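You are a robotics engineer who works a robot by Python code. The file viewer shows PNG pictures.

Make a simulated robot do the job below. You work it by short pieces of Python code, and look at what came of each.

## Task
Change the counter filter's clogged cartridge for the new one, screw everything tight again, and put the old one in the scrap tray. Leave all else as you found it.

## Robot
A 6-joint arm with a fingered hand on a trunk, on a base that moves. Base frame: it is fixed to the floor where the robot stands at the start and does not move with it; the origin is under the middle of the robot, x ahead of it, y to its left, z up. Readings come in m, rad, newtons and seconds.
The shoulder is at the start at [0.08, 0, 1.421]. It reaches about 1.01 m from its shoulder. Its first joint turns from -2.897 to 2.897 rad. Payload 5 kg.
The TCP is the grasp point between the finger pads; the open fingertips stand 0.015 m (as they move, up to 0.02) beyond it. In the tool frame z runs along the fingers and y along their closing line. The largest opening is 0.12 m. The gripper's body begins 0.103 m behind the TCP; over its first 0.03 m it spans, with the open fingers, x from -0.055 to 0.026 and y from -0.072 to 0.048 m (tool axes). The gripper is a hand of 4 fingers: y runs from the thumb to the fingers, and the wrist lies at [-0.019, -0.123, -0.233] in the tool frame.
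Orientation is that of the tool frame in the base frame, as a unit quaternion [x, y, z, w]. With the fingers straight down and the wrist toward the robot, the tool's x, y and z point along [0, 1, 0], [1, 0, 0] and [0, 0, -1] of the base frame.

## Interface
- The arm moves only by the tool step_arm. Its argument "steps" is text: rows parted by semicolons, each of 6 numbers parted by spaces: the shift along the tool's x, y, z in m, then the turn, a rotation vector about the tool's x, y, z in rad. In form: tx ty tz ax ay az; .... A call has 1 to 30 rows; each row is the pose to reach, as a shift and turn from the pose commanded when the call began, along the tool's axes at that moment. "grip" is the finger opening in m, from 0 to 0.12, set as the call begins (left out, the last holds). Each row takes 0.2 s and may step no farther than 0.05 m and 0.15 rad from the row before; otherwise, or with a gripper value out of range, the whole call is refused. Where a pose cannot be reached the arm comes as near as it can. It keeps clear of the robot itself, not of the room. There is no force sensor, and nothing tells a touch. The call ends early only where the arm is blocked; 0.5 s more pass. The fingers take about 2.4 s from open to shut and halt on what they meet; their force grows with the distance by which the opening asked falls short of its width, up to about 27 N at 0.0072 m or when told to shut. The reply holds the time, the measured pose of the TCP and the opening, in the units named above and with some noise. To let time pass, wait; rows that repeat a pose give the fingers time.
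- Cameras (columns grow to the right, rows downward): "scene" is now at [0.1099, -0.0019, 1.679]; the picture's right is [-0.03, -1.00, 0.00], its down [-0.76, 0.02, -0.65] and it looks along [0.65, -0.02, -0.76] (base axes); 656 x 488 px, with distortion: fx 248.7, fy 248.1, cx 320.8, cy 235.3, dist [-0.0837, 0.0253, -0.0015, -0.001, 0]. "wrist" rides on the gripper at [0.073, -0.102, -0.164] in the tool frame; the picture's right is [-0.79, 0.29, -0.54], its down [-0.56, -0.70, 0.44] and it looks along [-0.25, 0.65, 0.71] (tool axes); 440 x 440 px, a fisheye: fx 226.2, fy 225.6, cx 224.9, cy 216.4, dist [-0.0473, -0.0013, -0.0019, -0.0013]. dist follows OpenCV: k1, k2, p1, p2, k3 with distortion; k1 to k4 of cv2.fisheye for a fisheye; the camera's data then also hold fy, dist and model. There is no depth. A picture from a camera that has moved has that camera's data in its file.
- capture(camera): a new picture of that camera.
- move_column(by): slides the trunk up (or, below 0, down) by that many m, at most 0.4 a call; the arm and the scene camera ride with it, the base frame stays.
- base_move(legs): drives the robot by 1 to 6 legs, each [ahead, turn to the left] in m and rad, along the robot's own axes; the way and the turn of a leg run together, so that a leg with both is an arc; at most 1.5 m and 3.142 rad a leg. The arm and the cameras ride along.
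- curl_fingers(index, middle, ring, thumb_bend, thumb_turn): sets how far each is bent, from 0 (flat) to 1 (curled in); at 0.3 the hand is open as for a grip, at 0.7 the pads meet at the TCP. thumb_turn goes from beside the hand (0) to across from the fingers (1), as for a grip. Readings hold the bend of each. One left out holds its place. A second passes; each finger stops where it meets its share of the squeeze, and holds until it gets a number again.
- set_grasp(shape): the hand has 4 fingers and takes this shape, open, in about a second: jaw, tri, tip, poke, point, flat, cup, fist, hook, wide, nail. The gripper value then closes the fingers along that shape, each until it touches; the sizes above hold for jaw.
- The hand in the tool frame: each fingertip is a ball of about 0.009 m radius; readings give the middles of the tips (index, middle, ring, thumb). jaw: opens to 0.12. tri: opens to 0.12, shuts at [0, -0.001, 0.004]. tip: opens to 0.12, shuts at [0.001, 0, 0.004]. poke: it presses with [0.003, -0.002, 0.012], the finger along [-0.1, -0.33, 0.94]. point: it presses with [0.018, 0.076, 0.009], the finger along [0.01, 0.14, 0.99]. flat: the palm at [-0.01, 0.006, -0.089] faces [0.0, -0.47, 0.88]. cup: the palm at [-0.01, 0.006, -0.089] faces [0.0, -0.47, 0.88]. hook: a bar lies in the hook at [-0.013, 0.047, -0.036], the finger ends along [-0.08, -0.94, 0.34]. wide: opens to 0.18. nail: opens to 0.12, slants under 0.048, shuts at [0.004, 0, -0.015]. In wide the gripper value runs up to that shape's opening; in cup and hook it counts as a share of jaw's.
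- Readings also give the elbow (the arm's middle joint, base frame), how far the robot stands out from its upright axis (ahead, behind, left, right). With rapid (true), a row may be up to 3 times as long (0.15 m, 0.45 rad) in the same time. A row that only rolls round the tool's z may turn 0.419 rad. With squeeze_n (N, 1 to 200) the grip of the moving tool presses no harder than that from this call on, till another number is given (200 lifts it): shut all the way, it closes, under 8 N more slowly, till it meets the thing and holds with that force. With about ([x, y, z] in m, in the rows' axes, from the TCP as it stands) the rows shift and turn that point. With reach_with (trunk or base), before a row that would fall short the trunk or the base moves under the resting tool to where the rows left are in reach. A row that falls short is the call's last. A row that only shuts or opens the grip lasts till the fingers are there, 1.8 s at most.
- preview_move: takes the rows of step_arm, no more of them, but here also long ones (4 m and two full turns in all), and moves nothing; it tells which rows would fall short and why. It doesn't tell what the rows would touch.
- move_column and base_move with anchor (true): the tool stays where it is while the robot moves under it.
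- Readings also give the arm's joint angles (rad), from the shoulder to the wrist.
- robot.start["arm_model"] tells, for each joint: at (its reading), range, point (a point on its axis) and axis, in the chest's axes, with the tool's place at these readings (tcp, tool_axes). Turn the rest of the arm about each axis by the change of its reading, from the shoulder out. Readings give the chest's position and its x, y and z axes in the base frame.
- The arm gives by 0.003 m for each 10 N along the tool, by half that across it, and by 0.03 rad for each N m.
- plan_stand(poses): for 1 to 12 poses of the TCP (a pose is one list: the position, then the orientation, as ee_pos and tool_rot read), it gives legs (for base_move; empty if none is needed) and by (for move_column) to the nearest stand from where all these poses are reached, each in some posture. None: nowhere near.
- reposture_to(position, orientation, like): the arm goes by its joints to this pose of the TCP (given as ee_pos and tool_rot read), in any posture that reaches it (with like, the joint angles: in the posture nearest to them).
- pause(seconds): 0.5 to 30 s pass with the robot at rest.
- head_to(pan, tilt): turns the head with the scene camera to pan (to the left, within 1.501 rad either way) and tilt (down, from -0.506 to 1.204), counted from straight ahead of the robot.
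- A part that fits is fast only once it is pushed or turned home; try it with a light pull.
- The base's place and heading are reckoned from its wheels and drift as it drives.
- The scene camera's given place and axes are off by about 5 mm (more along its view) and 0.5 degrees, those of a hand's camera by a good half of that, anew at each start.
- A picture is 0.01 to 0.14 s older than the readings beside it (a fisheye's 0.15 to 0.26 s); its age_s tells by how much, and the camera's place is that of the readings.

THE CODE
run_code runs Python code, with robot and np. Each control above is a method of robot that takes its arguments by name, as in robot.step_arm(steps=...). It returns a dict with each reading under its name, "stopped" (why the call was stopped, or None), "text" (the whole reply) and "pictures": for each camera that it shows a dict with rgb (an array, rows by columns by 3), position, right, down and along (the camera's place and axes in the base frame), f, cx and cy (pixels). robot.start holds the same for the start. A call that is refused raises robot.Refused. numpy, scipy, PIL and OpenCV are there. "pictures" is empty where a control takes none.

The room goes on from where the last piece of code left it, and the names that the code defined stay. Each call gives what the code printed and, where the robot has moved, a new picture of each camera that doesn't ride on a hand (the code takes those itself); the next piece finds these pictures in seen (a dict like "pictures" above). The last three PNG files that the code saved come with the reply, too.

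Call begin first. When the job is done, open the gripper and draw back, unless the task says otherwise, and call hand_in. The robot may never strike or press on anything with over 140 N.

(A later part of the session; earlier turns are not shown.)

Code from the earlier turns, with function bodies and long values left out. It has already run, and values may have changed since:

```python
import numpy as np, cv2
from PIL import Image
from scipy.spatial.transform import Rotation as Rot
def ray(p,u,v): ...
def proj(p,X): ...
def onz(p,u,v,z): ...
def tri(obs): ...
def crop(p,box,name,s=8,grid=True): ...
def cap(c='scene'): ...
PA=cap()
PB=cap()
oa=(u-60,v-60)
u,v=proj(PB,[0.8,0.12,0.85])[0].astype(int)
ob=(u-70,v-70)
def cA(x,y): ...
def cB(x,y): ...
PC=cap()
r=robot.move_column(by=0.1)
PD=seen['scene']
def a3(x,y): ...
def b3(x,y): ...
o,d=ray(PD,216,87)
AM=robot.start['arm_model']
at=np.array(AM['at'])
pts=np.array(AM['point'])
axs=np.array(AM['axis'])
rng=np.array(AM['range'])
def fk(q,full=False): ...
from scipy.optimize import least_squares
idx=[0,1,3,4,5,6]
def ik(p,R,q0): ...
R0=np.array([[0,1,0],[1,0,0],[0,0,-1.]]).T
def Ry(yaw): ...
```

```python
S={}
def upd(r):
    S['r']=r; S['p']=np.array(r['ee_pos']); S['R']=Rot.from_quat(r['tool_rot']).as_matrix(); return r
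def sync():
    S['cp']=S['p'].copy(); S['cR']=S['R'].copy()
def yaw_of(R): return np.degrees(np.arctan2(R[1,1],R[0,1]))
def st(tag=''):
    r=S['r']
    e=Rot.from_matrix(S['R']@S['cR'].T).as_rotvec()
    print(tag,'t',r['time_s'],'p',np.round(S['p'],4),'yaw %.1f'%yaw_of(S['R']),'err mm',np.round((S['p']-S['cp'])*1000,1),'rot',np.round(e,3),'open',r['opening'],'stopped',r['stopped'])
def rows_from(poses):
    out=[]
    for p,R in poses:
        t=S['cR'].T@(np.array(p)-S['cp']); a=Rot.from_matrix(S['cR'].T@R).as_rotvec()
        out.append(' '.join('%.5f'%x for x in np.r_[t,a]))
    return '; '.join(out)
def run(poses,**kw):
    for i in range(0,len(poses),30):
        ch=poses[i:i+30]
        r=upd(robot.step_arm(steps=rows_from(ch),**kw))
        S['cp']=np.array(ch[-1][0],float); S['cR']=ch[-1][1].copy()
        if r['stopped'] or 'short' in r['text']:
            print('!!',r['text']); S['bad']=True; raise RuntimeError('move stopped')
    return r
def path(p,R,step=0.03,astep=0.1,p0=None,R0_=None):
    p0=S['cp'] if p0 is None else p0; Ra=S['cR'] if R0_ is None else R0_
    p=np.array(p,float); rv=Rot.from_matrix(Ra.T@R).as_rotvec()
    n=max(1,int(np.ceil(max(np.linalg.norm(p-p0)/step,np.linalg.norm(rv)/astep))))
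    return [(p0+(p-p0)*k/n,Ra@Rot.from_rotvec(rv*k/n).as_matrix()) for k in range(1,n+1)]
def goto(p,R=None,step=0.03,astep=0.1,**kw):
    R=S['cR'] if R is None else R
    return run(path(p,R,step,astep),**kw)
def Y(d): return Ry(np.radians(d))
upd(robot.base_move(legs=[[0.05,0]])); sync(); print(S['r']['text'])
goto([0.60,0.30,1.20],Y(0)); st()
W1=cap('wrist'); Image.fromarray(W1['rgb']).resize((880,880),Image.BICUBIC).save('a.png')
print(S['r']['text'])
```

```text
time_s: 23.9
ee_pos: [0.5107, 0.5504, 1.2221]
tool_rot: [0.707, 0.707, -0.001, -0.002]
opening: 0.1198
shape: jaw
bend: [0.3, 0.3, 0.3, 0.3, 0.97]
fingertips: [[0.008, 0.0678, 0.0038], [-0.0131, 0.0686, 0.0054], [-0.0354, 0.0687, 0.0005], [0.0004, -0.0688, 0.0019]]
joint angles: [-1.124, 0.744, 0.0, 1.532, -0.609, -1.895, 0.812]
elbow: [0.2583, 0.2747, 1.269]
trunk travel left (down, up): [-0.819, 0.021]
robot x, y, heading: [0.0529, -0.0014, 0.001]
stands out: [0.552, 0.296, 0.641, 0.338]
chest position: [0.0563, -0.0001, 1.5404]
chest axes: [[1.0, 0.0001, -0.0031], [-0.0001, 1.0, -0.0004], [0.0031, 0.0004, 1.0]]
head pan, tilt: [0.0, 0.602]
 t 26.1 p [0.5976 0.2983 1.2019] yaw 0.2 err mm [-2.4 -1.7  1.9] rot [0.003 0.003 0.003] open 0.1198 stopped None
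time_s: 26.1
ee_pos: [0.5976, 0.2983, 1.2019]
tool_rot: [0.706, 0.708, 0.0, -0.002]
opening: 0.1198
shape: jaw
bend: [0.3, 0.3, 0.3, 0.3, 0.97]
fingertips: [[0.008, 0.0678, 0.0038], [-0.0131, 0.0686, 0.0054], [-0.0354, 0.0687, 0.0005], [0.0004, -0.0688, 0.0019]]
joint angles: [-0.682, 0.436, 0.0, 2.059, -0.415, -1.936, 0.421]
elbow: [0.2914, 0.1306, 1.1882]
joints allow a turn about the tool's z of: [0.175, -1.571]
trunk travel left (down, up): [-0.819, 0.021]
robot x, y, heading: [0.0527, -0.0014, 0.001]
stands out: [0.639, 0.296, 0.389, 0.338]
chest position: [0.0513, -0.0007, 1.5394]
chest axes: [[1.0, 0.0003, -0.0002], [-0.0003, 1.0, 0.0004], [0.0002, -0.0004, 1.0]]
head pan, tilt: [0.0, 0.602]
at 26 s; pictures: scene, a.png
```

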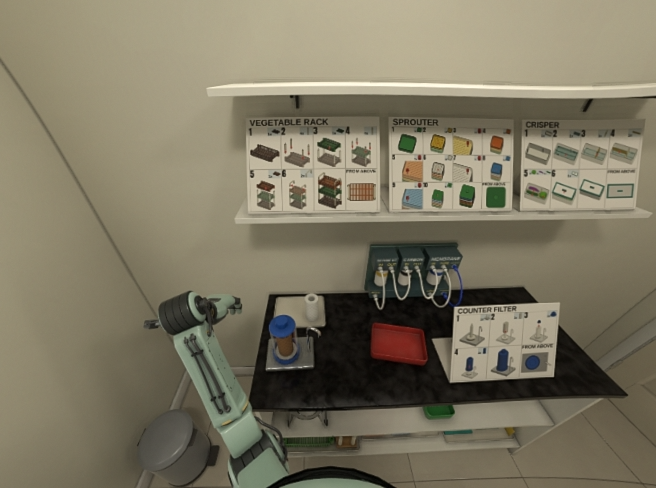

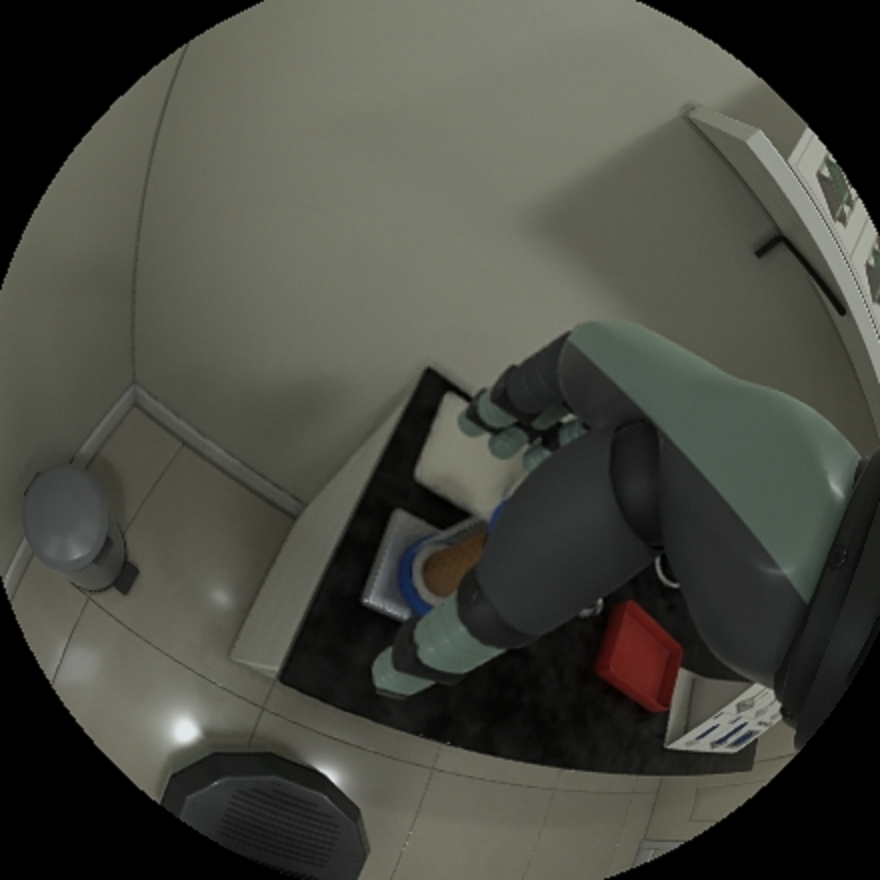

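```python
def settle(t=0.5):
    upd(robot.pause(seconds=t))
def wcap():
    r=robot.capture(camera='wrist'); upd(r); return r['pictures']['wrist']
def big(p,name,s=2): Image.fromarray(p['rgb']).resize((int(p['rgb'].shape[1]*s),int(p['rgb'].shape[0]*s)),Image.BICUBIC).save(name)
settle(); sync()
upd(robot.set_grasp(shape='tri')); print(S['r']['fingertips'],S['r']['bend'])
goto([0.64,0.06,1.16],Y(0)); settle(); st()
Wa=wcap(); big(Wa,'a.png')
goto([0.718,0.10,1.14],Y(0)); settle(); st()
Wb=wcap(); big(Wb,'b.png')
goto([0.72,0.12,1.14],Y(60)); settle(); st()
Wc=wcap(); big(Wc,'c.png'); print(S['r']['text'])
```

```text
[[0.0105, 0.0675, 0.0037], [-0.0113, 0.0695, 0.0049], [-0.0335, -0.0084, -0.0603], [-0.0003, -0.0695, 0.0017]] [0.31, 0.3, 0.92, 0.3, 0.97]
 t 30.3 p [0.6386 0.0592 1.1583] yaw 0.0 err mm [-1.4 -0.8 -1.7] rot [-0.003  0.     0.   ] open 0.1186 stopped None
Traceback (most recent call last):
  File "code9", line 10, in <module>
    Wa=wcap(); big(Wa,'a.png')
  File "code9", line 5, in wcap
    r=robot.capture(camera='wrist'); upd(r); return r['pictures']['wrist']
                                     ~~~^^^
  File "code8", line 4, in upd
    S['r']=r; S['p']=np.array(r['ee_pos']); S['R']=Rot.from_quat(r['tool_rot']).as_matrix(); return r
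                              ~^^^^^^^^^^
KeyError: 'ee_pos'
at 30 s; pictures: scene
```

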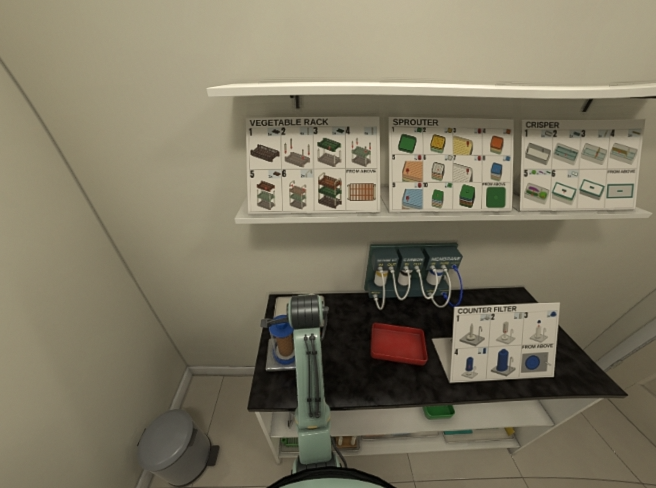

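```python
def wcap():
    p=dict(robot.capture(camera='wrist')['pictures']['wrist']); p['tp']=S['p'].copy(); p['tR']=S['R'].copy(); return p
settle(); st()
Wa=wcap(); big(Wa,'a.png')
goto([0.718,0.10,1.14],Y(0)); settle(); st()
Wb=wcap(); big(Wb,'b.png')
goto([0.72,0.12,1.14],Y(60)); settle(); st()
Wc=wcap(); big(Wc,'c.png'); print(S['r']['text'])
```

```text
t 30.8 p [0.6385 0.0595 1.1583] yaw 0.0 err mm [-1.5 -0.5 -1.7] rot [-0.003  0.     0.   ] open 0.1186 stopped None
 t 32.3 p [0.7183 0.101  1.1393] yaw 0.0 err mm [ 0.3  1.  -0.7] rot [-0.003 -0.003  0.   ] open 0.1186 stopped None
 t 35.3 p [0.7197 0.1191 1.1405] yaw 59.9 err mm [-0.3 -0.9  0.5] rot [-0.005 -0.005 -0.002] open 0.1186 stopped None
time_s: 35.3
ee_pos: [0.7197, 0.1191, 1.1405]
tool_rot: [0.26, 0.966, -0.002, 0.003]
opening: 0.1186
shape: tri
bend: [0.31, 0.3, 0.95, 0.3, 0.97]
fingertips: [[0.0105, 0.0675, 0.0037], [-0.0113, 0.0695, 0.0049], [-0.0327, -0.0096, -0.0651], [-0.0003, -0.0695, 0.0017]]
joint angles: [-0.009, 0.539, 0.0, 1.644, 0.553, -1.778, -0.81]
elbow: [0.3738, 0.003, 1.2113]
trunk travel left (down, up): [-0.819, 0.021]
robot x, y, heading: [0.0527, -0.0014, 0.001]
stands out: [0.738, 0.296, 0.338, 0.338]
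chest position: [0.0519, 0.0003, 1.5393]
chest axes: [[1.0, 0.0002, -0.0002], [-0.0002, 1.0, 0.0], [0.0002, 0.0, 1.0]]
head pan, tilt: [0.0, 0.602]
at 35 s; pictures: scene, a.png, b.png, c.png
```

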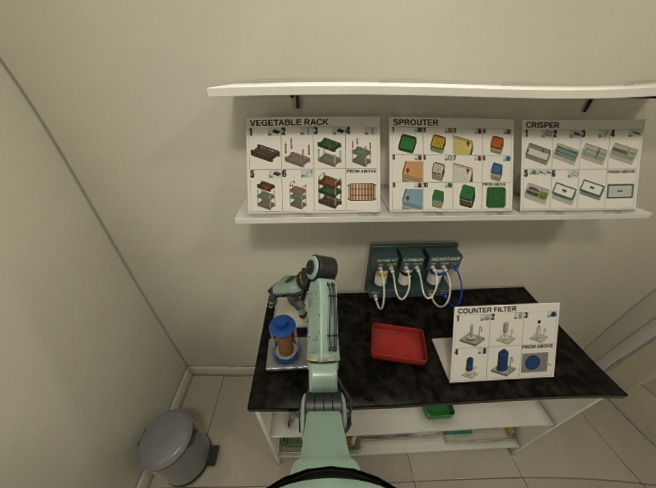

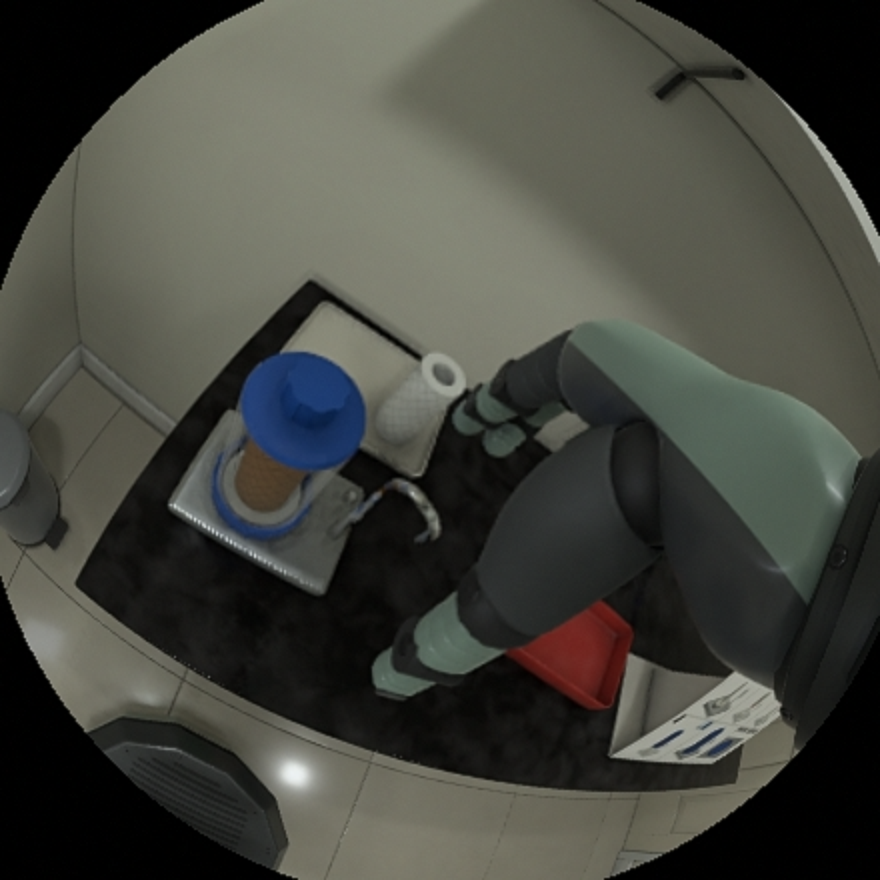

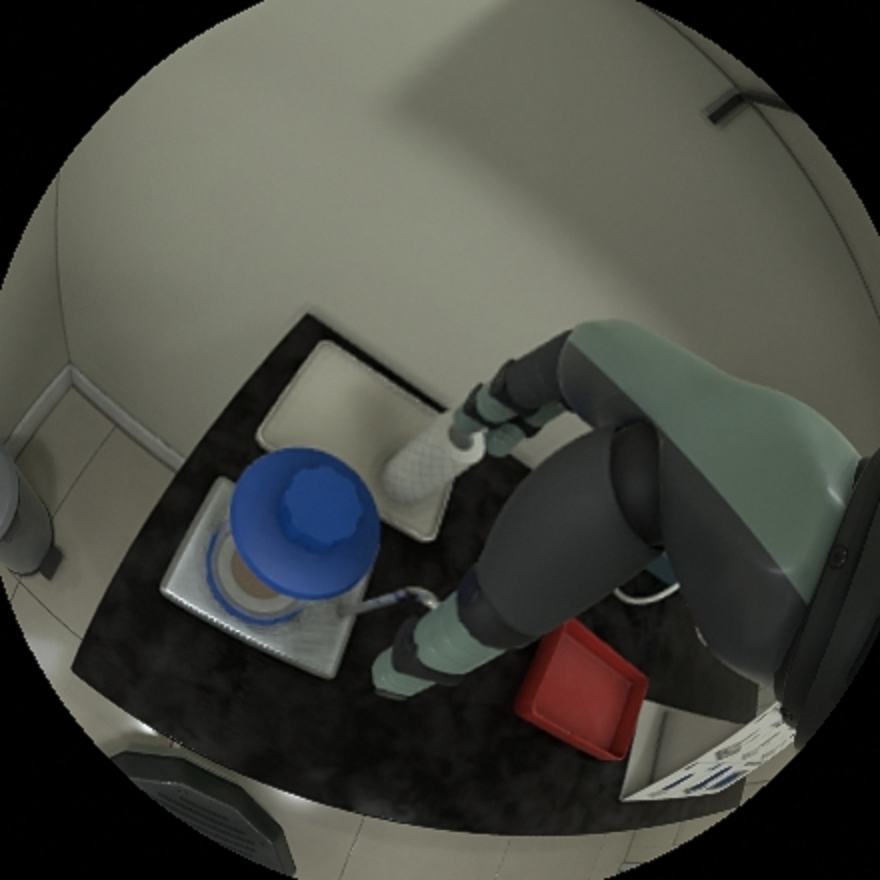

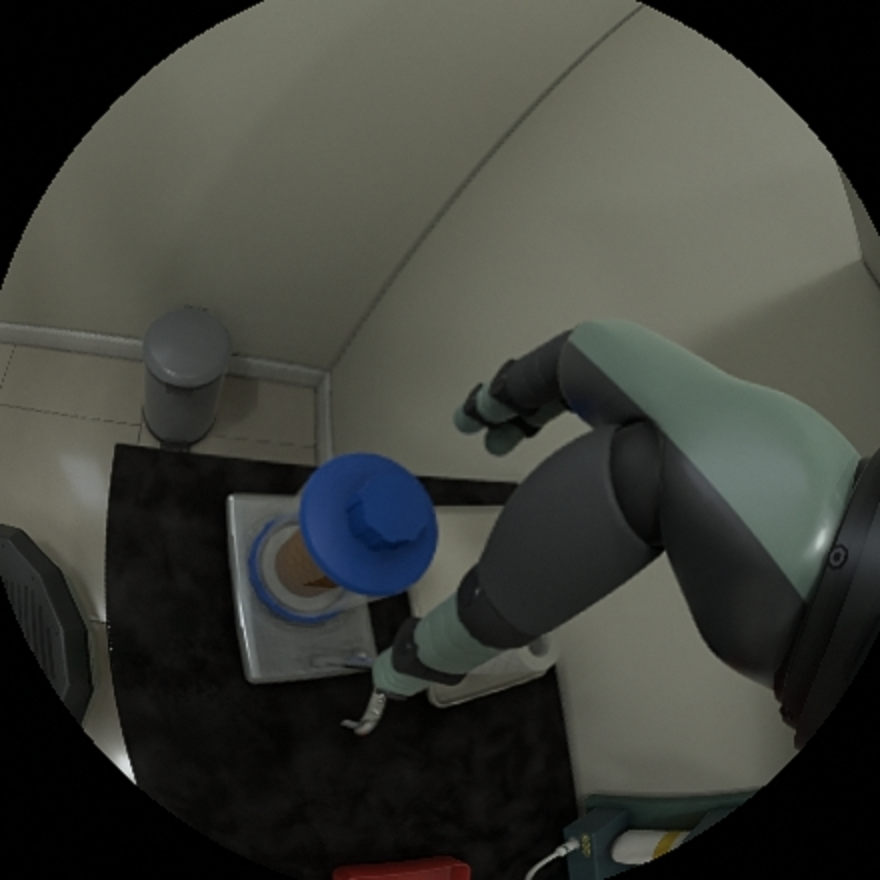

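```python
views=[Wa,Wb,Wc]
C0=np.array([0.718,0.142,0])
def view_at(yaw,off,z):
    R=Y(yaw); p=C0-R@np.array([off[0],off[1],0]); p[2]=z
    goto(p,R); settle(); st()
    return wcap()
views.append(view_at(90,(0.03,0.03),1.125))
views.append(view_at(30,(0.07,0.09),1.12))
views.append(view_at(-30,(0.03,0.0),1.125))
views.append(view_at(-55,(0.04,0.02),1.12))
views.append(view_at(0,(0.05,0.15),1.12))
m=np.hstack([v['rgb'] for v in views[3:6]]); m2=np.hstack([v['rgb'] for v in views[6:8]+[views[0]]])
Image.fromarray(np.vstack([m,m2])).save('a.png')
```

```text
t 37.5 p [0.7465 0.1127 1.1253] yaw 90.1 err mm [-1.5  0.7  0.3] rot [-0.    -0.002  0.002] open 0.1186 stopped None
 t 40.8 p [0.6752 0.0348 1.1216] yaw 30.2 err mm [ 0.1 -1.6  1.6] rot [-0.    -0.004  0.003] open 0.1186 stopped None
 t 43.9 p [0.7015 0.1155 1.1246] yaw -30.1 err mm [-1.5 -0.5 -0.4] rot [-0.005 -0.003 -0.002] open 0.1186 stopped None
 t 45.8 p [0.6721 0.1339 1.1206] yaw -54.7 err mm [-1.7 -1.5  0.6] rot [-0.    -0.006  0.005] open 0.1186 stopped None
 t 48.8 p [0.568  0.0912 1.1184] yaw 0.0 err mm [ 0.  -0.8 -1.6] rot [-0.003 -0.003 -0.   ] open 0.1186 stopped None
at 49 s; pictures: scene, a.png
```

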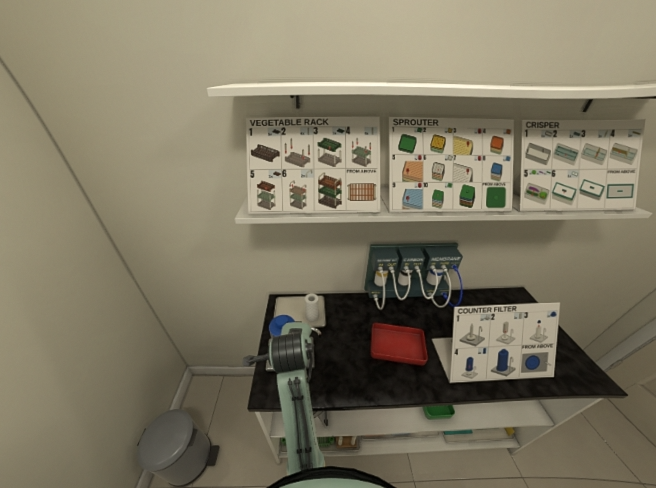

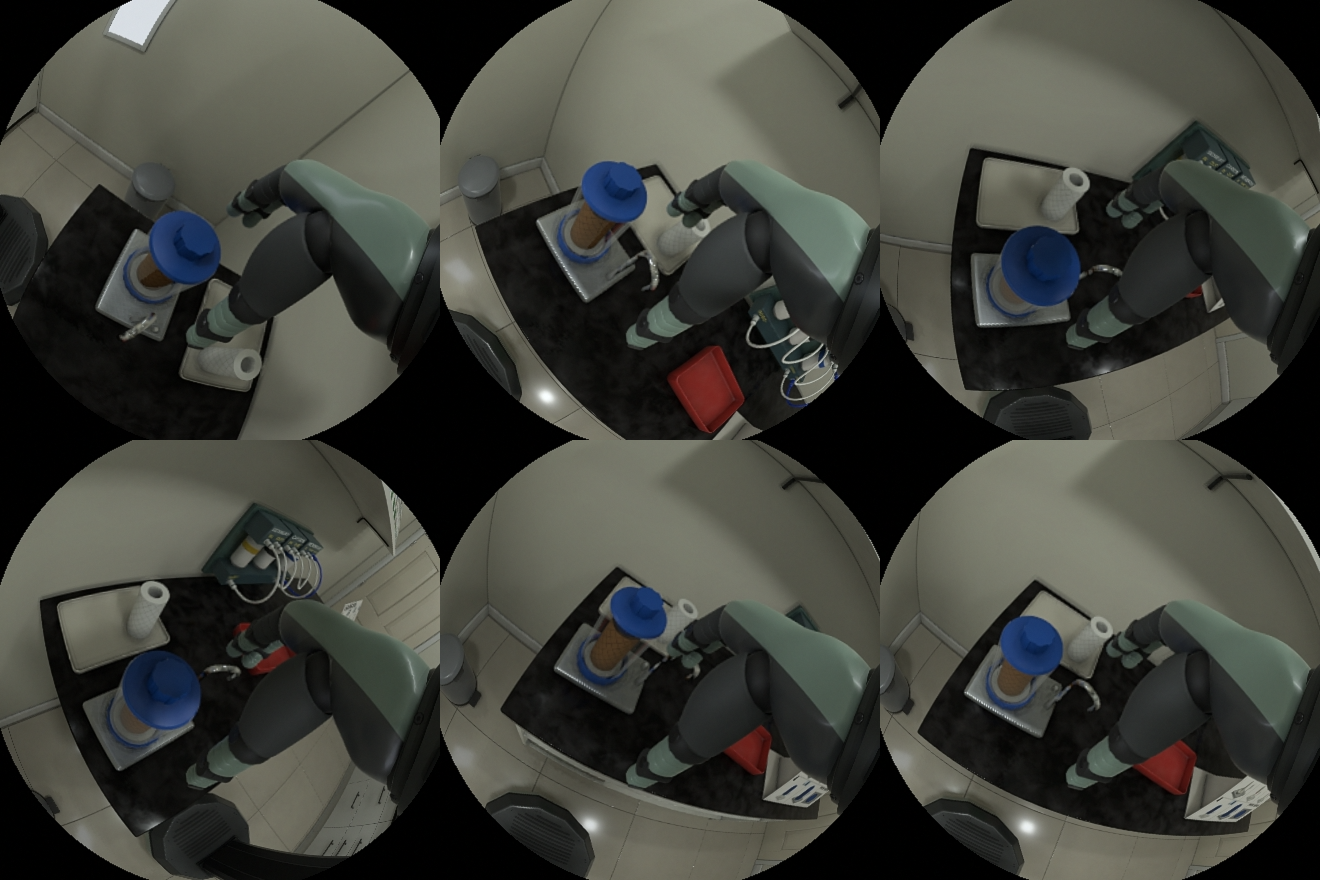

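```python
from scipy.ndimage import map_coordinates, gaussian_filter
CAL=np.zeros(6)
def corr(p,c=None):
    c=CAL if c is None else c
    q=dict(p); R=p['tR']; dR=R@Rot.from_rotvec(c[3:]).as_matrix()@R.T
    q['position']=p['position']+R@c[:3]
    for k in ('right','down','along'): q[k]=dR@p[k]
    return q
def rays(p,uv):
    K=np.array([[p['f'],0,p['cx']],[0,p['fy'],p['cy']],[0,0,1.]])
    pt=np.array(uv,float).reshape(-1,1,2)
    if p.get('model')=='radial': n=cv2.undistortPointsIter(pt,K,np.array(p['dist'],float),None,None,(3,100,1e-9))[:,0]
    else: n=cv2.fisheye.undistortPoints(pt,K,np.array(p['dist'],float)[:4])[:,0]
    return n[:,:1]*p['right']+n[:,1:]*p['down']+p['along']
def circ(c,r,n=72):
    a=np.linspace(0,2*np.pi,n,endpoint=False); return np.array(c)+r*np.c_[np.cos(a),np.sin(a),0*a]
def blue(p):
    a=p['rgb'].astype(float); return a[...,2]-0.5*(a[...,0]+a[...,1])
def edges(p,F,c,r,w=6,n=72,ming=3):
    uv=proj(p,circ(c,r,n)); cc=proj(p,c)[0]; out=[]
    ts=np.arange(-w,w+.01,0.1)
    for e in uv:
        d=(e-cc)/np.linalg.norm(e-cc); L=e+ts[:,None]*d
        f=map_coordinates(F,[L[:,1],L[:,0]],order=3,mode='nearest'); g=-np.gradient(gaussian_filter(f,4),ts)
        k=np.argmax(g)
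        if g[k]>ming and 3<k<len(ts)-4: out.append(L[k])
    return np.array(out)
def resid(p,uv,c,r):
    d=rays(p,uv); o=p['position']; X=o+d*((c[2]-o[2])/d[:,2])[:,None]
    return np.hypot(X[:,0]-c[0],X[:,1]-c[1])-r
def overlay(p,circles,box,s=6,pts=None):
    x0,y0,x1,y1=box
    a=np.array(Image.fromarray(p['rgb']).crop(box).resize((int((x1-x0)*s),int((y1-y0)*s)),Image.BICUBIC))
    for c,r,col in circles:
        for u,v in proj(p,circ(c,r,48)): cv2.circle(a,(int((u-x0+.5)*s),int((v-y0+.5)*s)),1,col,-1)
    if pts is not None:
        for u,v in pts: cv2.circle(a,(int((u-x0+.5)*s),int((v-y0+.5)*s)),2,(255,0,0),-1)
    return a
def boxat(p,X,h=55):
    u,v=proj(p,X)[0].astype(int); return (u-h,v-h,u+h,v+h)
x=np.array([0.718,0.142,1.048,0.047])
for it in range(3):
    E=[edges(v,blue(v),x[:3],x[3],w=8 if it==0 else 3) for v in views]
    s=least_squares(lambda x:np.concatenate([resid(v,e,x[:3],x[3]) for v,e in zip(views,E)])*1000,x,loss='soft_l1',f_scale=0.5); x=s.x
    print(np.round(x,4),np.median(abs(s.fun)))
def f(y):
    return np.r_[np.concatenate([resid(corr(v,y[4:]),e,y[:3],y[3]) for v,e in zip(views,E)])*1000, y[4:7]/0.003*2, y[7:]/0.005*2]
s=least_squares(f,np.r_[x,np.zeros(6)],loss='soft_l1',f_scale=0.5); print(np.round(s.x,4),np.median(abs(s.fun)))
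ims=[overlay(corr(v,s.x[4:]),[(s.x[:3],s.x[3],(255,255,0))],boxat(v,x[:3],50),4,e) for v,e in zip(views,E)]
Image.fromarray(np.vstack([np.hstack(ims[:4]),np.hstack(ims[4:])])).save('a.png')
capfit=s.x.copy()
```

```text
[0.7226 0.148  1.0529 0.0484] 0.898481575726081
[0.7228 0.1482 1.0532 0.0485] 1.0726931766991479
[0.7228 0.1483 1.0533 0.0485] 1.0729200598015576
[ 7.231e-01  1.503e-01  1.049e+00  4.870e-02 -2.000e-04  4.300e-03
 -1.000e-04  1.780e-02  1.200e-02  1.000e-04] 0.47245889666526486
at 49 s; pictures: a.png
```

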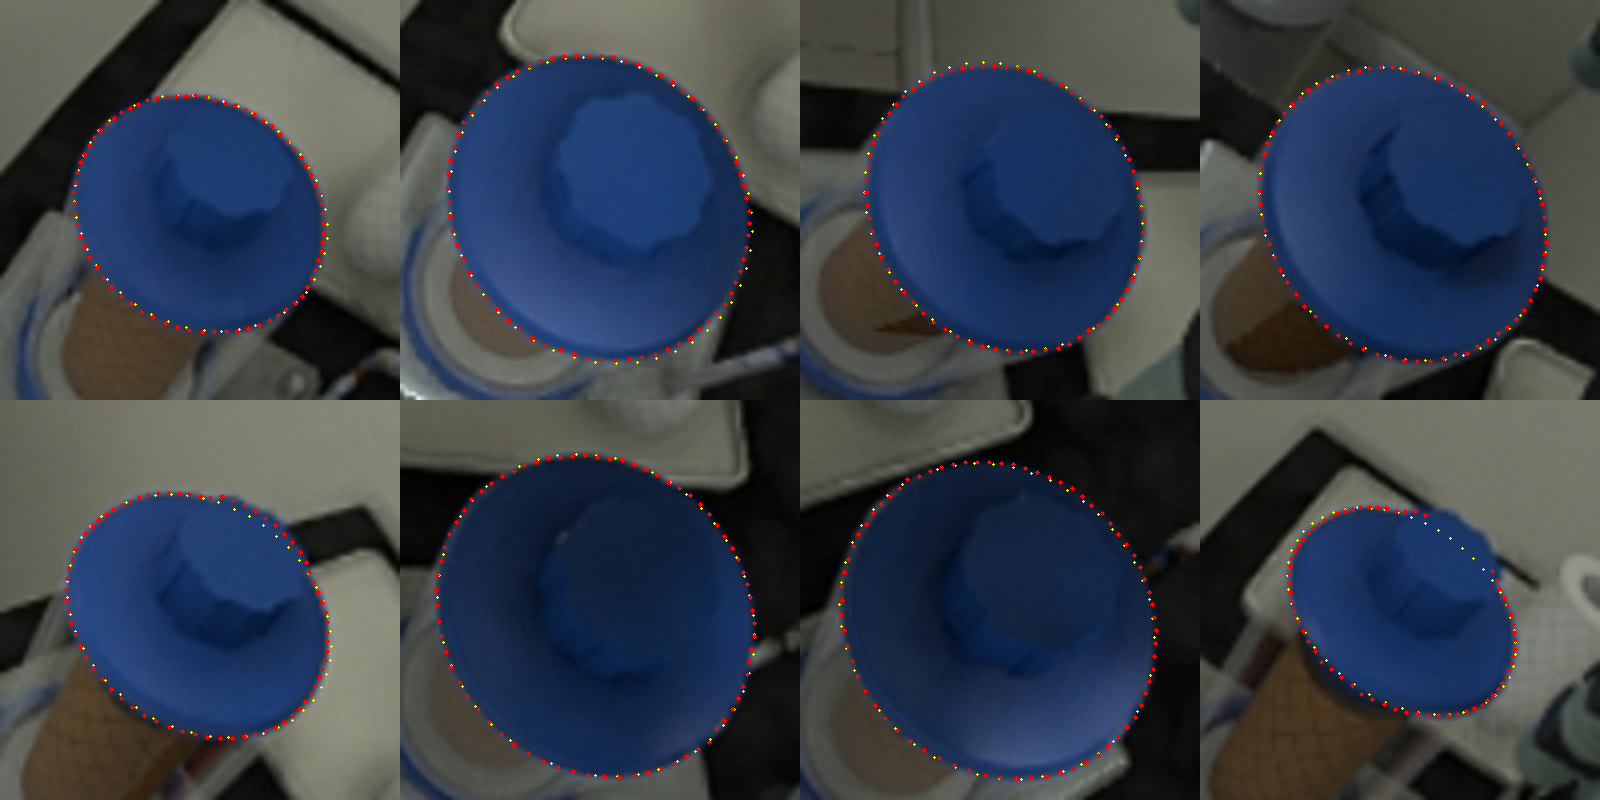

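```python
goto([0.555,0.07,1.11],Y(0)); 
for g in (0.10,0.08,0.07,0.06,0.05,0.04,0.03,0.02):
    run([(S['cp'],S['cR'])]*2,grip=g); print(g,S['r']['opening'],S['r']['fingertips'],S['r']['bend'])
goto([0.555,0.07,0.96],Y(0),grip=0.03); settle(); st()
Ws1=wcap(); 
goto([0.58,0.00,0.96],Y(35)); settle(); st()
Ws2=wcap(); 
big(Ws1,'a.png'); big(Ws2,'b.png')
```

```text
0.1 0.1003 [[0.012, 0.0588, 0.0055], [-0.0115, 0.0596, 0.0059], [-0.0324, -0.0082, -0.0659], [0.0, -0.0605, 0.0023]] [0.36, 0.37, 0.95, 0.37, 0.98]
0.08 0.0798 [[0.0106, 0.049, 0.0052], [-0.0107, 0.0493, 0.0055], [-0.0324, -0.0082, -0.0659], [-0.0005, -0.0489, 0.004]] [0.43, 0.44, 0.95, 0.44, 0.99]
0.07 0.069 [[0.011, 0.0433, 0.0051], [-0.0106, 0.0437, 0.0048], [-0.0326, -0.0076, -0.065], [-0.0006, -0.0443, 0.0037]] [0.47, 0.47, 0.95, 0.47, 1.0]
0.06 0.0589 [[0.0109, 0.0398, 0.0053], [-0.011, 0.039, 0.0042], [-0.0331, -0.008, -0.0666], [-0.0002, -0.039, 0.0043]] [0.5, 0.5, 0.95, 0.51, 1.0]
0.05 0.0479 [[0.0115, 0.0339, 0.005], [-0.0113, 0.0338, 0.0049], [-0.0331, -0.008, -0.0666], [0.0001, -0.0345, 0.0037]] [0.53, 0.54, 0.95, 0.54, 1.0]
0.04 0.0395 [[0.0115, 0.0297, 0.005], [-0.0107, 0.0287, 0.0036], [-0.0331, -0.008, -0.0666], [0.0004, -0.0296, 0.0027]] [0.57, 0.57, 0.95, 0.57, 1.0]
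0.03 0.027 [[0.0108, 0.0231, 0.0051], [-0.0116, 0.0247, 0.0053], [-0.0333, -0.0081, -0.0651], [0.0007, -0.0252, 0.0044]] [0.6, 0.6, 0.95, 0.61, 1.0]
0.02 0.0202 [[0.011, 0.019, 0.0037], [-0.0108, 0.0197, 0.0042], [-0.0332, -0.0077, -0.066], [0.0001, -0.0188, 0.0032]] [0.64, 0.64, 0.95, 0.63, 1.0]
 t 61.5 p [0.554  0.0687 0.959 ] yaw -0.2 err mm [-1.  -1.3 -1. ] rot [-0.    -0.006 -0.003] open 0.0308 stopped None
 t 63.7 p [ 0.5785 -0.0013  0.9608] yaw 34.7 err mm [-1.5 -1.3  0.8] rot [ 0.001 -0.003 -0.005] open 0.0308 stopped None
at 64 s; pictures: scene, a.png, b.png
```

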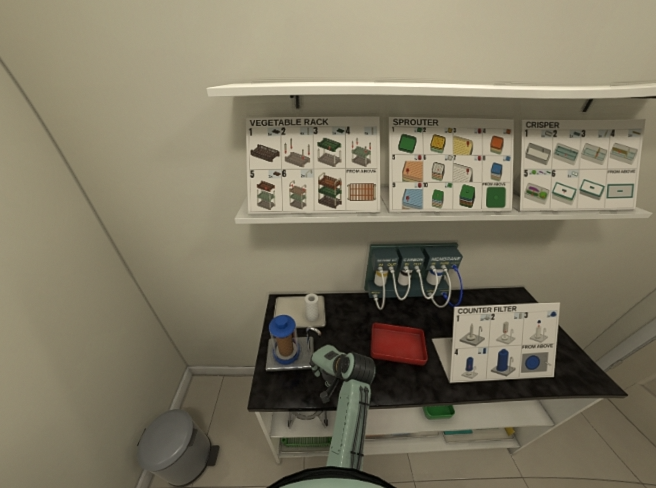

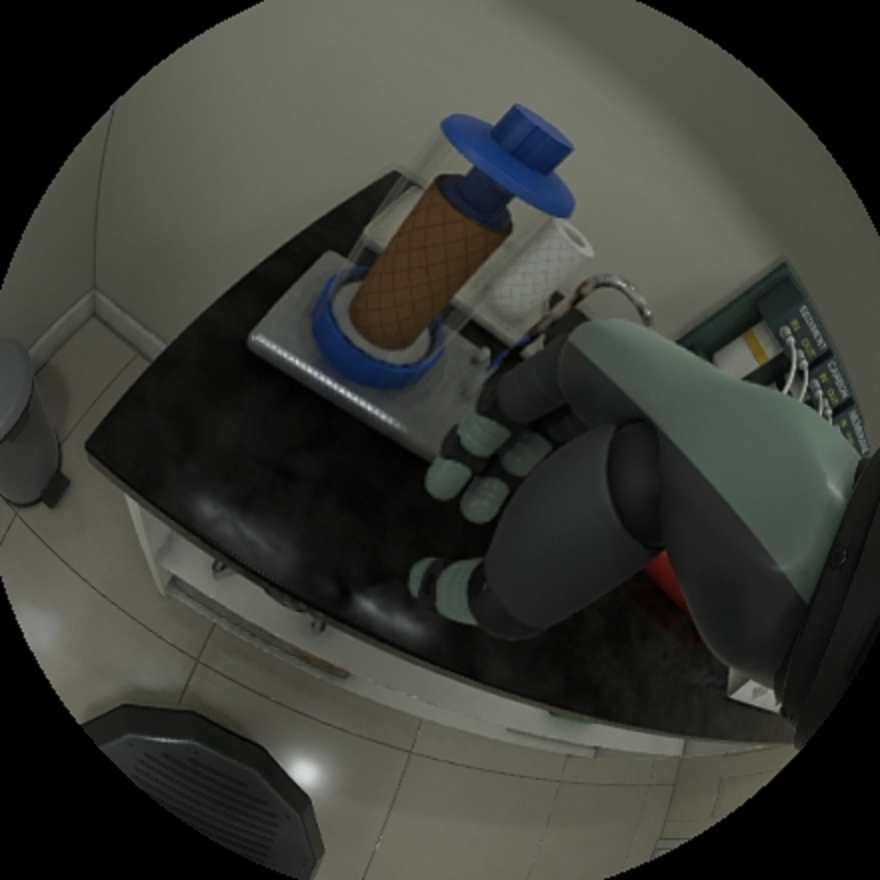

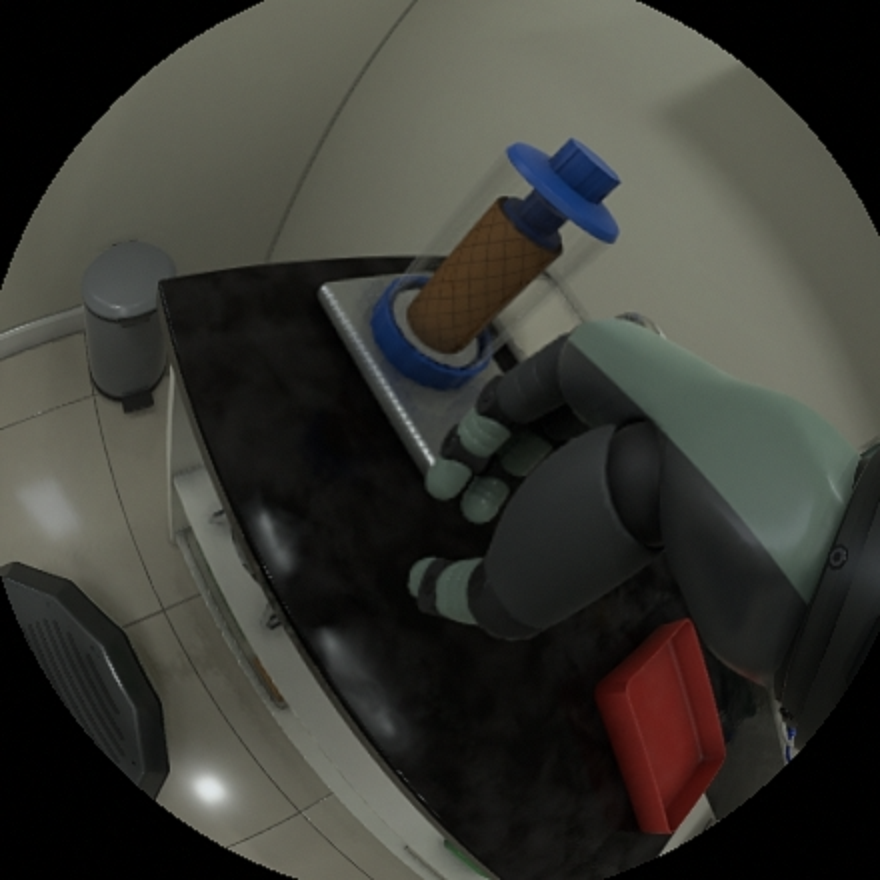

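```python
allv=views+[Ws1,Ws2]
y=capfit.copy()
# fingertip check
def tipsW(p,tips): return p['tp']+np.array(tips)@p['tR'].T
def side(p,c,z0=0.84,z1=1.10,hw=0.075,s=4000,grid=True,gain=1.5):
    n=p['position']-np.array([c[0],c[1],p['position'][2]]); n/=np.linalg.norm(n); rt=np.cross([0,0,1.],n)
    xs=np.arange(-hw,hw,1/s); zs=np.arange(z1,z0,-1/s); XX,ZZ=np.meshgrid(xs,zs)
    P=np.array([c[0],c[1],0])+XX.reshape(-1,1)*rt+ZZ.reshape(-1,1)*np.array([0,0,1.])
    uv=proj(p,P).astype(np.float32)
    a=cv2.remap(p['rgb'],uv[:,0].reshape(XX.shape),uv[:,1].reshape(XX.shape),cv2.INTER_CUBIC)
    a=np.clip(a.astype(float)*gain,0,255).astype(np.uint8)
    if grid:
        for z in np.arange(np.ceil(z0*100)/100,z1,0.01):
            Yp=int((z1-z)*s); cv2.line(a,(0,Yp),(14,Yp),(255,255,0),1); cv2.putText(a,'%.2f'%z,(16,Yp+4),0,0.4,(255,255,0),1)
            for xx in np.arange(-np.floor(hw*100)/100,hw,0.01): cv2.circle(a,(int((xx+hw)*s),Yp),1,(255,0,0) if abs(xx)<1e-6 else (255,255,0),-1)
    return a
def top(p,c,z,hw=0.07,s=4000,gain=1.5,circles=()):
    xs=np.arange(hw,-hw,-1/s); YY,XX=np.meshgrid(xs,xs)
    P=np.c_[XX.ravel()+c[0],YY.ravel()+c[1],np.full(XX.size,z)]
    uv=proj(p,P).astype(np.float32)
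    a=cv2.remap(p['rgb'],uv[:,0].reshape(XX.shape),uv[:,1].reshape(XX.shape),cv2.INTER_CUBIC)
    a=np.clip(a.astype(float)*gain,0,255).astype(np.uint8)
    k=np.floor(hw*100)/100
    for xx in np.arange(-k,hw,0.01):
        for yy in np.arange(-k,hw,0.01): cv2.circle(a,(int((hw-yy)*s),int((hw-xx)*s)),1,(255,0,0) if min(abs(xx),abs(yy))<1e-6 else (255,255,0),-1)
    for r in circles: cv2.circle(a,(int(hw*s),int(hw*s)),int(r*s),(0,255,0),1)
    return a
def sv(a,n): Image.fromarray(a).save(n)
CAL=capfit[4:].copy(); C=capfit[:2].copy()
sv(np.hstack([side(corr(Ws1),C),side(corr(Ws2),C)]),'a.png')
sv(np.hstack([side(Ws1,C),side(Ws2,C)]),'b.png')
tips=S['r']['fingertips']
print(tips)
sv(np.hstack([overlay(Ws2,[],(190,200,290,330),6,proj(Ws2,tipsW(Ws2,tips))),overlay(Ws2,[],(190,200,290,330),6,proj(corr(Ws2),tipsW(Ws2,tips)))]),'c.png')
```

```text
[[0.0114, 0.0241, 0.0037], [-0.0117, 0.0246, 0.0052], [-0.0332, -0.0077, -0.066], [-0.0004, -0.0246, 0.0028]]
at 64 s; pictures: a.png, b.png, c.png
```

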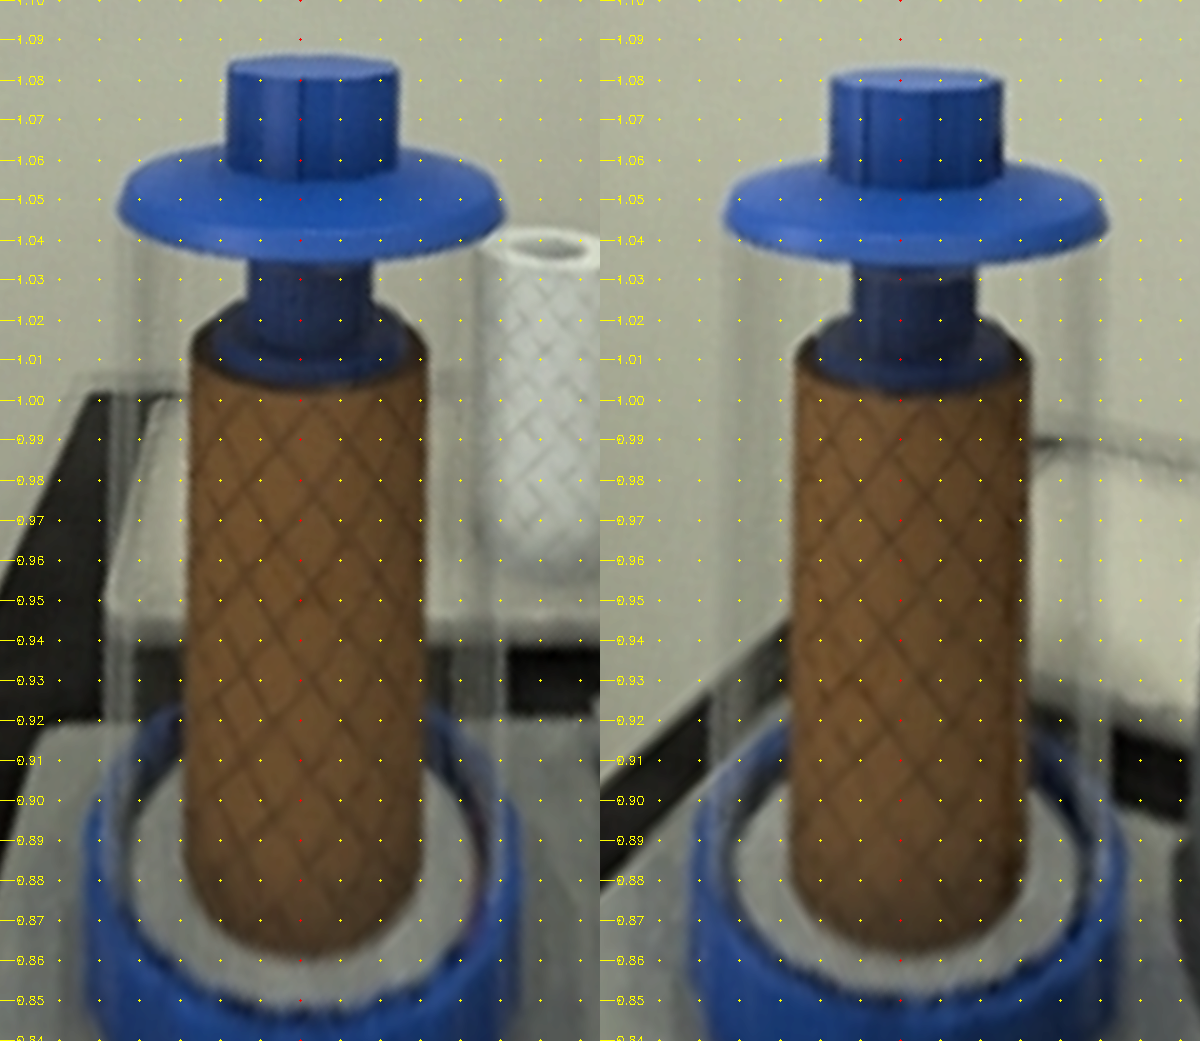

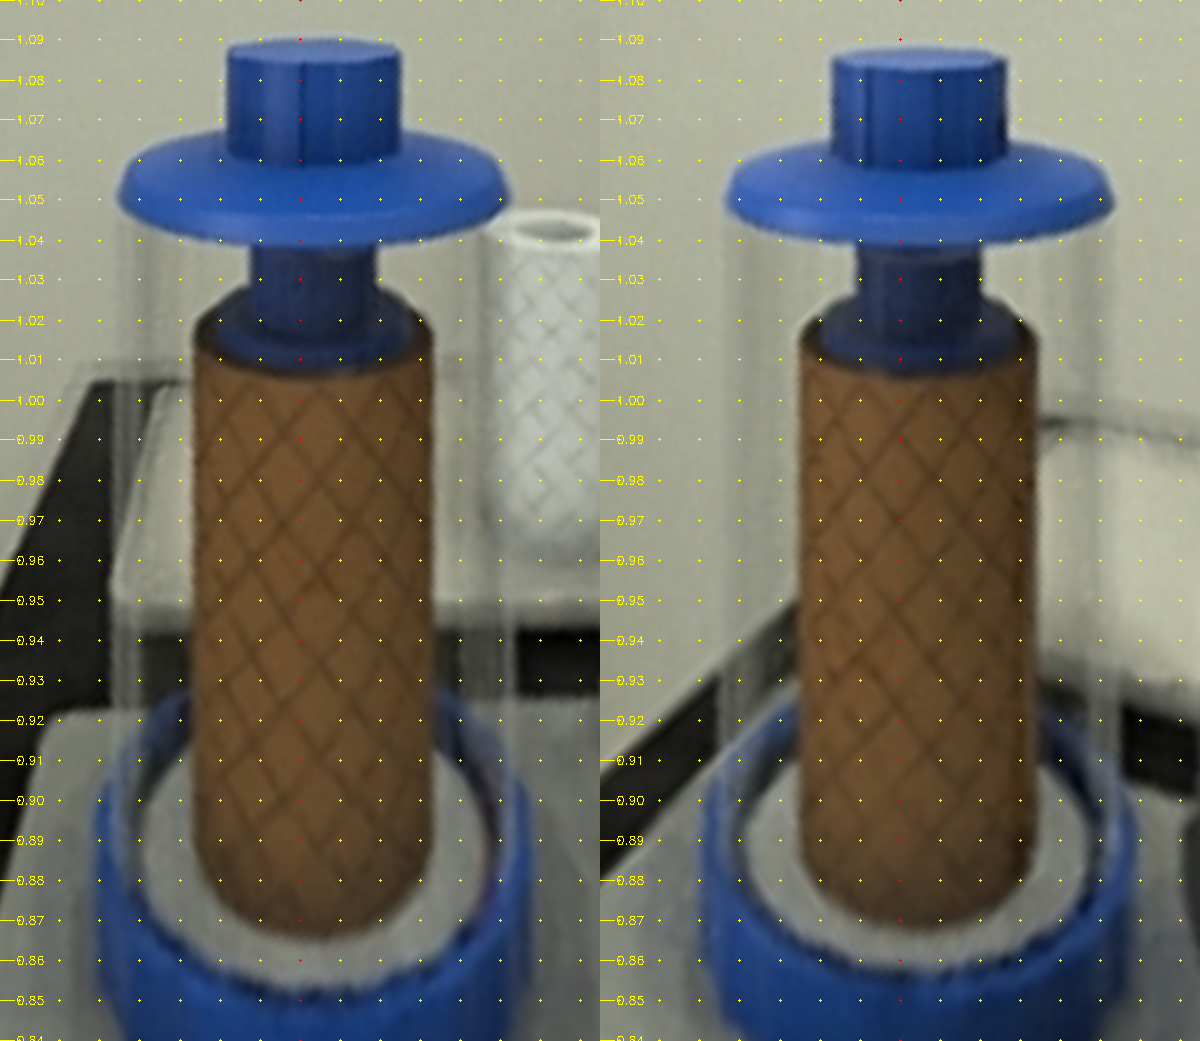

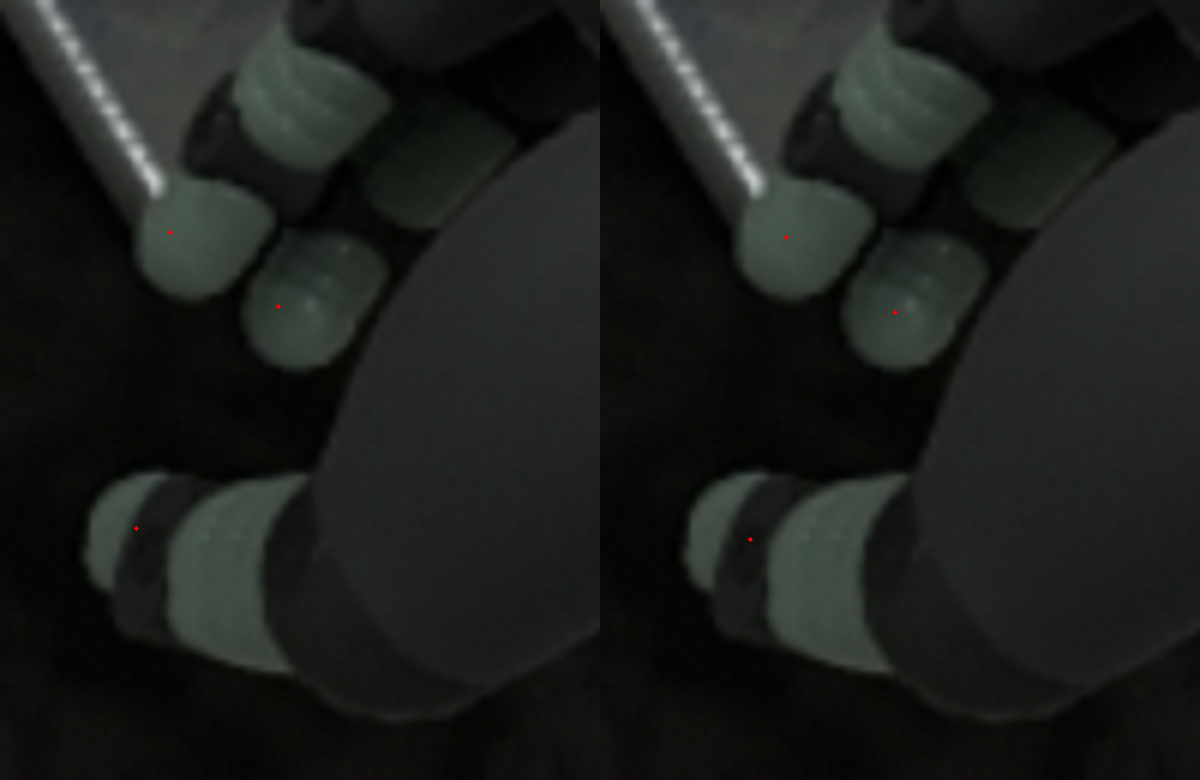

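```python
def gray(p): return p['rgb'].astype(float).mean(2)
def brown(p):
    a=p['rgb'].astype(float); return a[...,0]-a[...,1]
def line_edges(p,F,P,Nout,w=5,ming=8,sign=1):
    uv=proj(p,P); uv2=proj(p,P+Nout*0.002); uv3=proj(p,P+(P[1]-P[0])*0.1); out=[]; ts=np.arange(-w,w+.01,0.1)
    for e,e2,e3 in zip(uv,uv2,uv3):
        if np.hypot(e[0]-225,e[1]-216)>215 or min(e)<8 or max(e)>432: continue
        t=(e3-e)/np.linalg.norm(e3-e); d=np.array([t[1],-t[0]]); d*=np.sign(d@(e2-e)); L=e+ts[:,None]*d
        f=map_coordinates(F,[L[:,1],L[:,0]],order=3,mode='nearest'); g=sign*np.gradient(gaussian_filter(f,4),ts); k=np.argmax(g)
        if g[k]>ming and 3<k<len(ts)-4 and (sign<0 or f[max(k-20,0)]<35): out.append(L[k])
    return np.array(out).reshape(-1,2)
def planeres(p,uv,P0_,dirv):
    if len(uv)==0: return np.zeros(0)
    d=rays(p,uv); d/=np.linalg.norm(d,axis=1)[:,None]; n=np.cross(dirv,P0_-p['position']); n/=np.linalg.norm(n); return d@n*226
def cylres(p,uv,c,r):
    if len(uv)==0: return np.zeros(0)
    d=rays(p,uv); h=d[:,:2]/np.linalg.norm(d[:,:2],axis=1)[:,None]; w=np.array(c[:2])-p['position'][:2]
    return (abs(h[:,0]*w[1]-h[:,1]*w[0])-r)*1000
def cyl_edges(p,F,c,r,z0,z1,w=5,ming=2):
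    n=p['position'][:2]-np.array(c[:2]); n/=np.linalg.norm(n); rt=np.array([-n[1],n[0],0]); out=[]
    for sg in (1,-1):
        P=np.array([[c[0],c[1],z] for z in np.linspace(z0,z1,20)])+sg*r*rt
        out.append(line_edges(p,F,P,sg*rt,w,ming,-1))
    return np.vstack(out)
y=np.r_[capfit[:4], 1.05,0.262,0.0,0.85, 0.0295, capfit[4:]]
tipuv=np.array([[192/6+189.5,245/6+199.5],[298/6+189.5,315/6+199.5]]); tipT=np.array([[0.0112,0.0242,0.0046],[-0.0113,0.0246,0.0049]])
for it in range(3):
    cv_=[corr(v,y[9:]) for v in allv]; w=[8,4,3][it]
    ex=np.array([np.cos(y[6]),np.sin(y[6]),0]); ey=np.array([-ex[1],ex[0],0]); corner=np.array([y[4],y[5],y[7]])
    EL=[line_edges(v,gray(v),corner-np.linspace(0.01,0.5,40)[:,None]*ex,ey,w) for v in cv_]
    EB=[line_edges(v,gray(v),corner-np.linspace(0.01,0.4,30)[:,None]*ey,ex,w) for v in cv_]
    EC=[edges(v,blue(v),y[:3],y[3],w=3) if i<8 else np.zeros((0,2)) for i,v in enumerate(cv_)]
    EY=[cyl_edges(v,brown(v),y[:2],y[8],0.91,0.99 if i>=8 else 0.94) if i in(4,7,8,9) else np.zeros((0,2)) for i,v in enumerate(cv_)]
    def f(y):
        ex=np.array([np.cos(y[6]),np.sin(y[6]),0]); ey=np.array([-ex[1],ex[0],0]); corner=np.array([y[4],y[5],y[7]]); o=[]
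        for i,v in enumerate(allv):
            q=corr(v,y[9:])
            o+=[planeres(q,EL[i],corner,ex),planeres(q,EB[i],corner,ey),cylres(q,EY[i],y[:2],y[8])]
            if len(EC[i]): o.append(resid(q,EC[i],y[:3],y[3])*1000*0.7)
        o.append(3*(proj(corr(Ws2,y[9:]),tipsW(Ws2,tipT))-tipuv).ravel())
        return np.r_[np.concatenate(o),y[9:12]/0.003,y[12:]/0.005]
    s=least_squares(f,y,loss='soft_l1',f_scale=0.5,x_scale=0.001); y=s.x
    print(np.round(y,4).tolist(),np.median(abs(s.fun)))
print([len(e) for e in EL],[len(e) for e in EB],[len(e) for e in EY])
CAL=y[9:].copy(); C=y[:2].copy(); BA=y.copy()
sv(np.hstack([side(corr(Ws1),C),side(corr(Ws2),C)]),'a.png')
sv(np.vstack([np.hstack([top(corr(views[i]),C,1.081,0.05) for i in ii]) for ii in ((1,2,3),(0,5,6))]),'b.png')
```

```text
[0.723, 0.1505, 1.051, 0.0484, 1.0624, 0.2829, 0.0234, 0.8462, 0.0295, 0.0021, 0.0018, 0.0026, 0.0035, -0.0004, -0.0052] 0.3158893895513294
[0.723, 0.1505, 1.051, 0.0484, 1.0627, 0.2835, 0.0244, 0.8458, 0.0295, 0.002, 0.0017, 0.0027, 0.0031, -0.0005, -0.0058] 0.28049328704176163
[0.723, 0.1505, 1.051, 0.0484, 1.0627, 0.2836, 0.0245, 0.8458, 0.0295, 0.002, 0.0017, 0.0027, 0.0033, -0.0005, -0.0059] 0.27374131594008094
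[40, 40, 29, 17, 24, 39, 39, 40, 40, 22] [17, 21, 11, 24, 9, 24, 26, 6, 4, 4] [0, 0, 0, 0, 40, 0, 0, 40, 40, 40]
at 64 s; pictures: a.png, b.png
```

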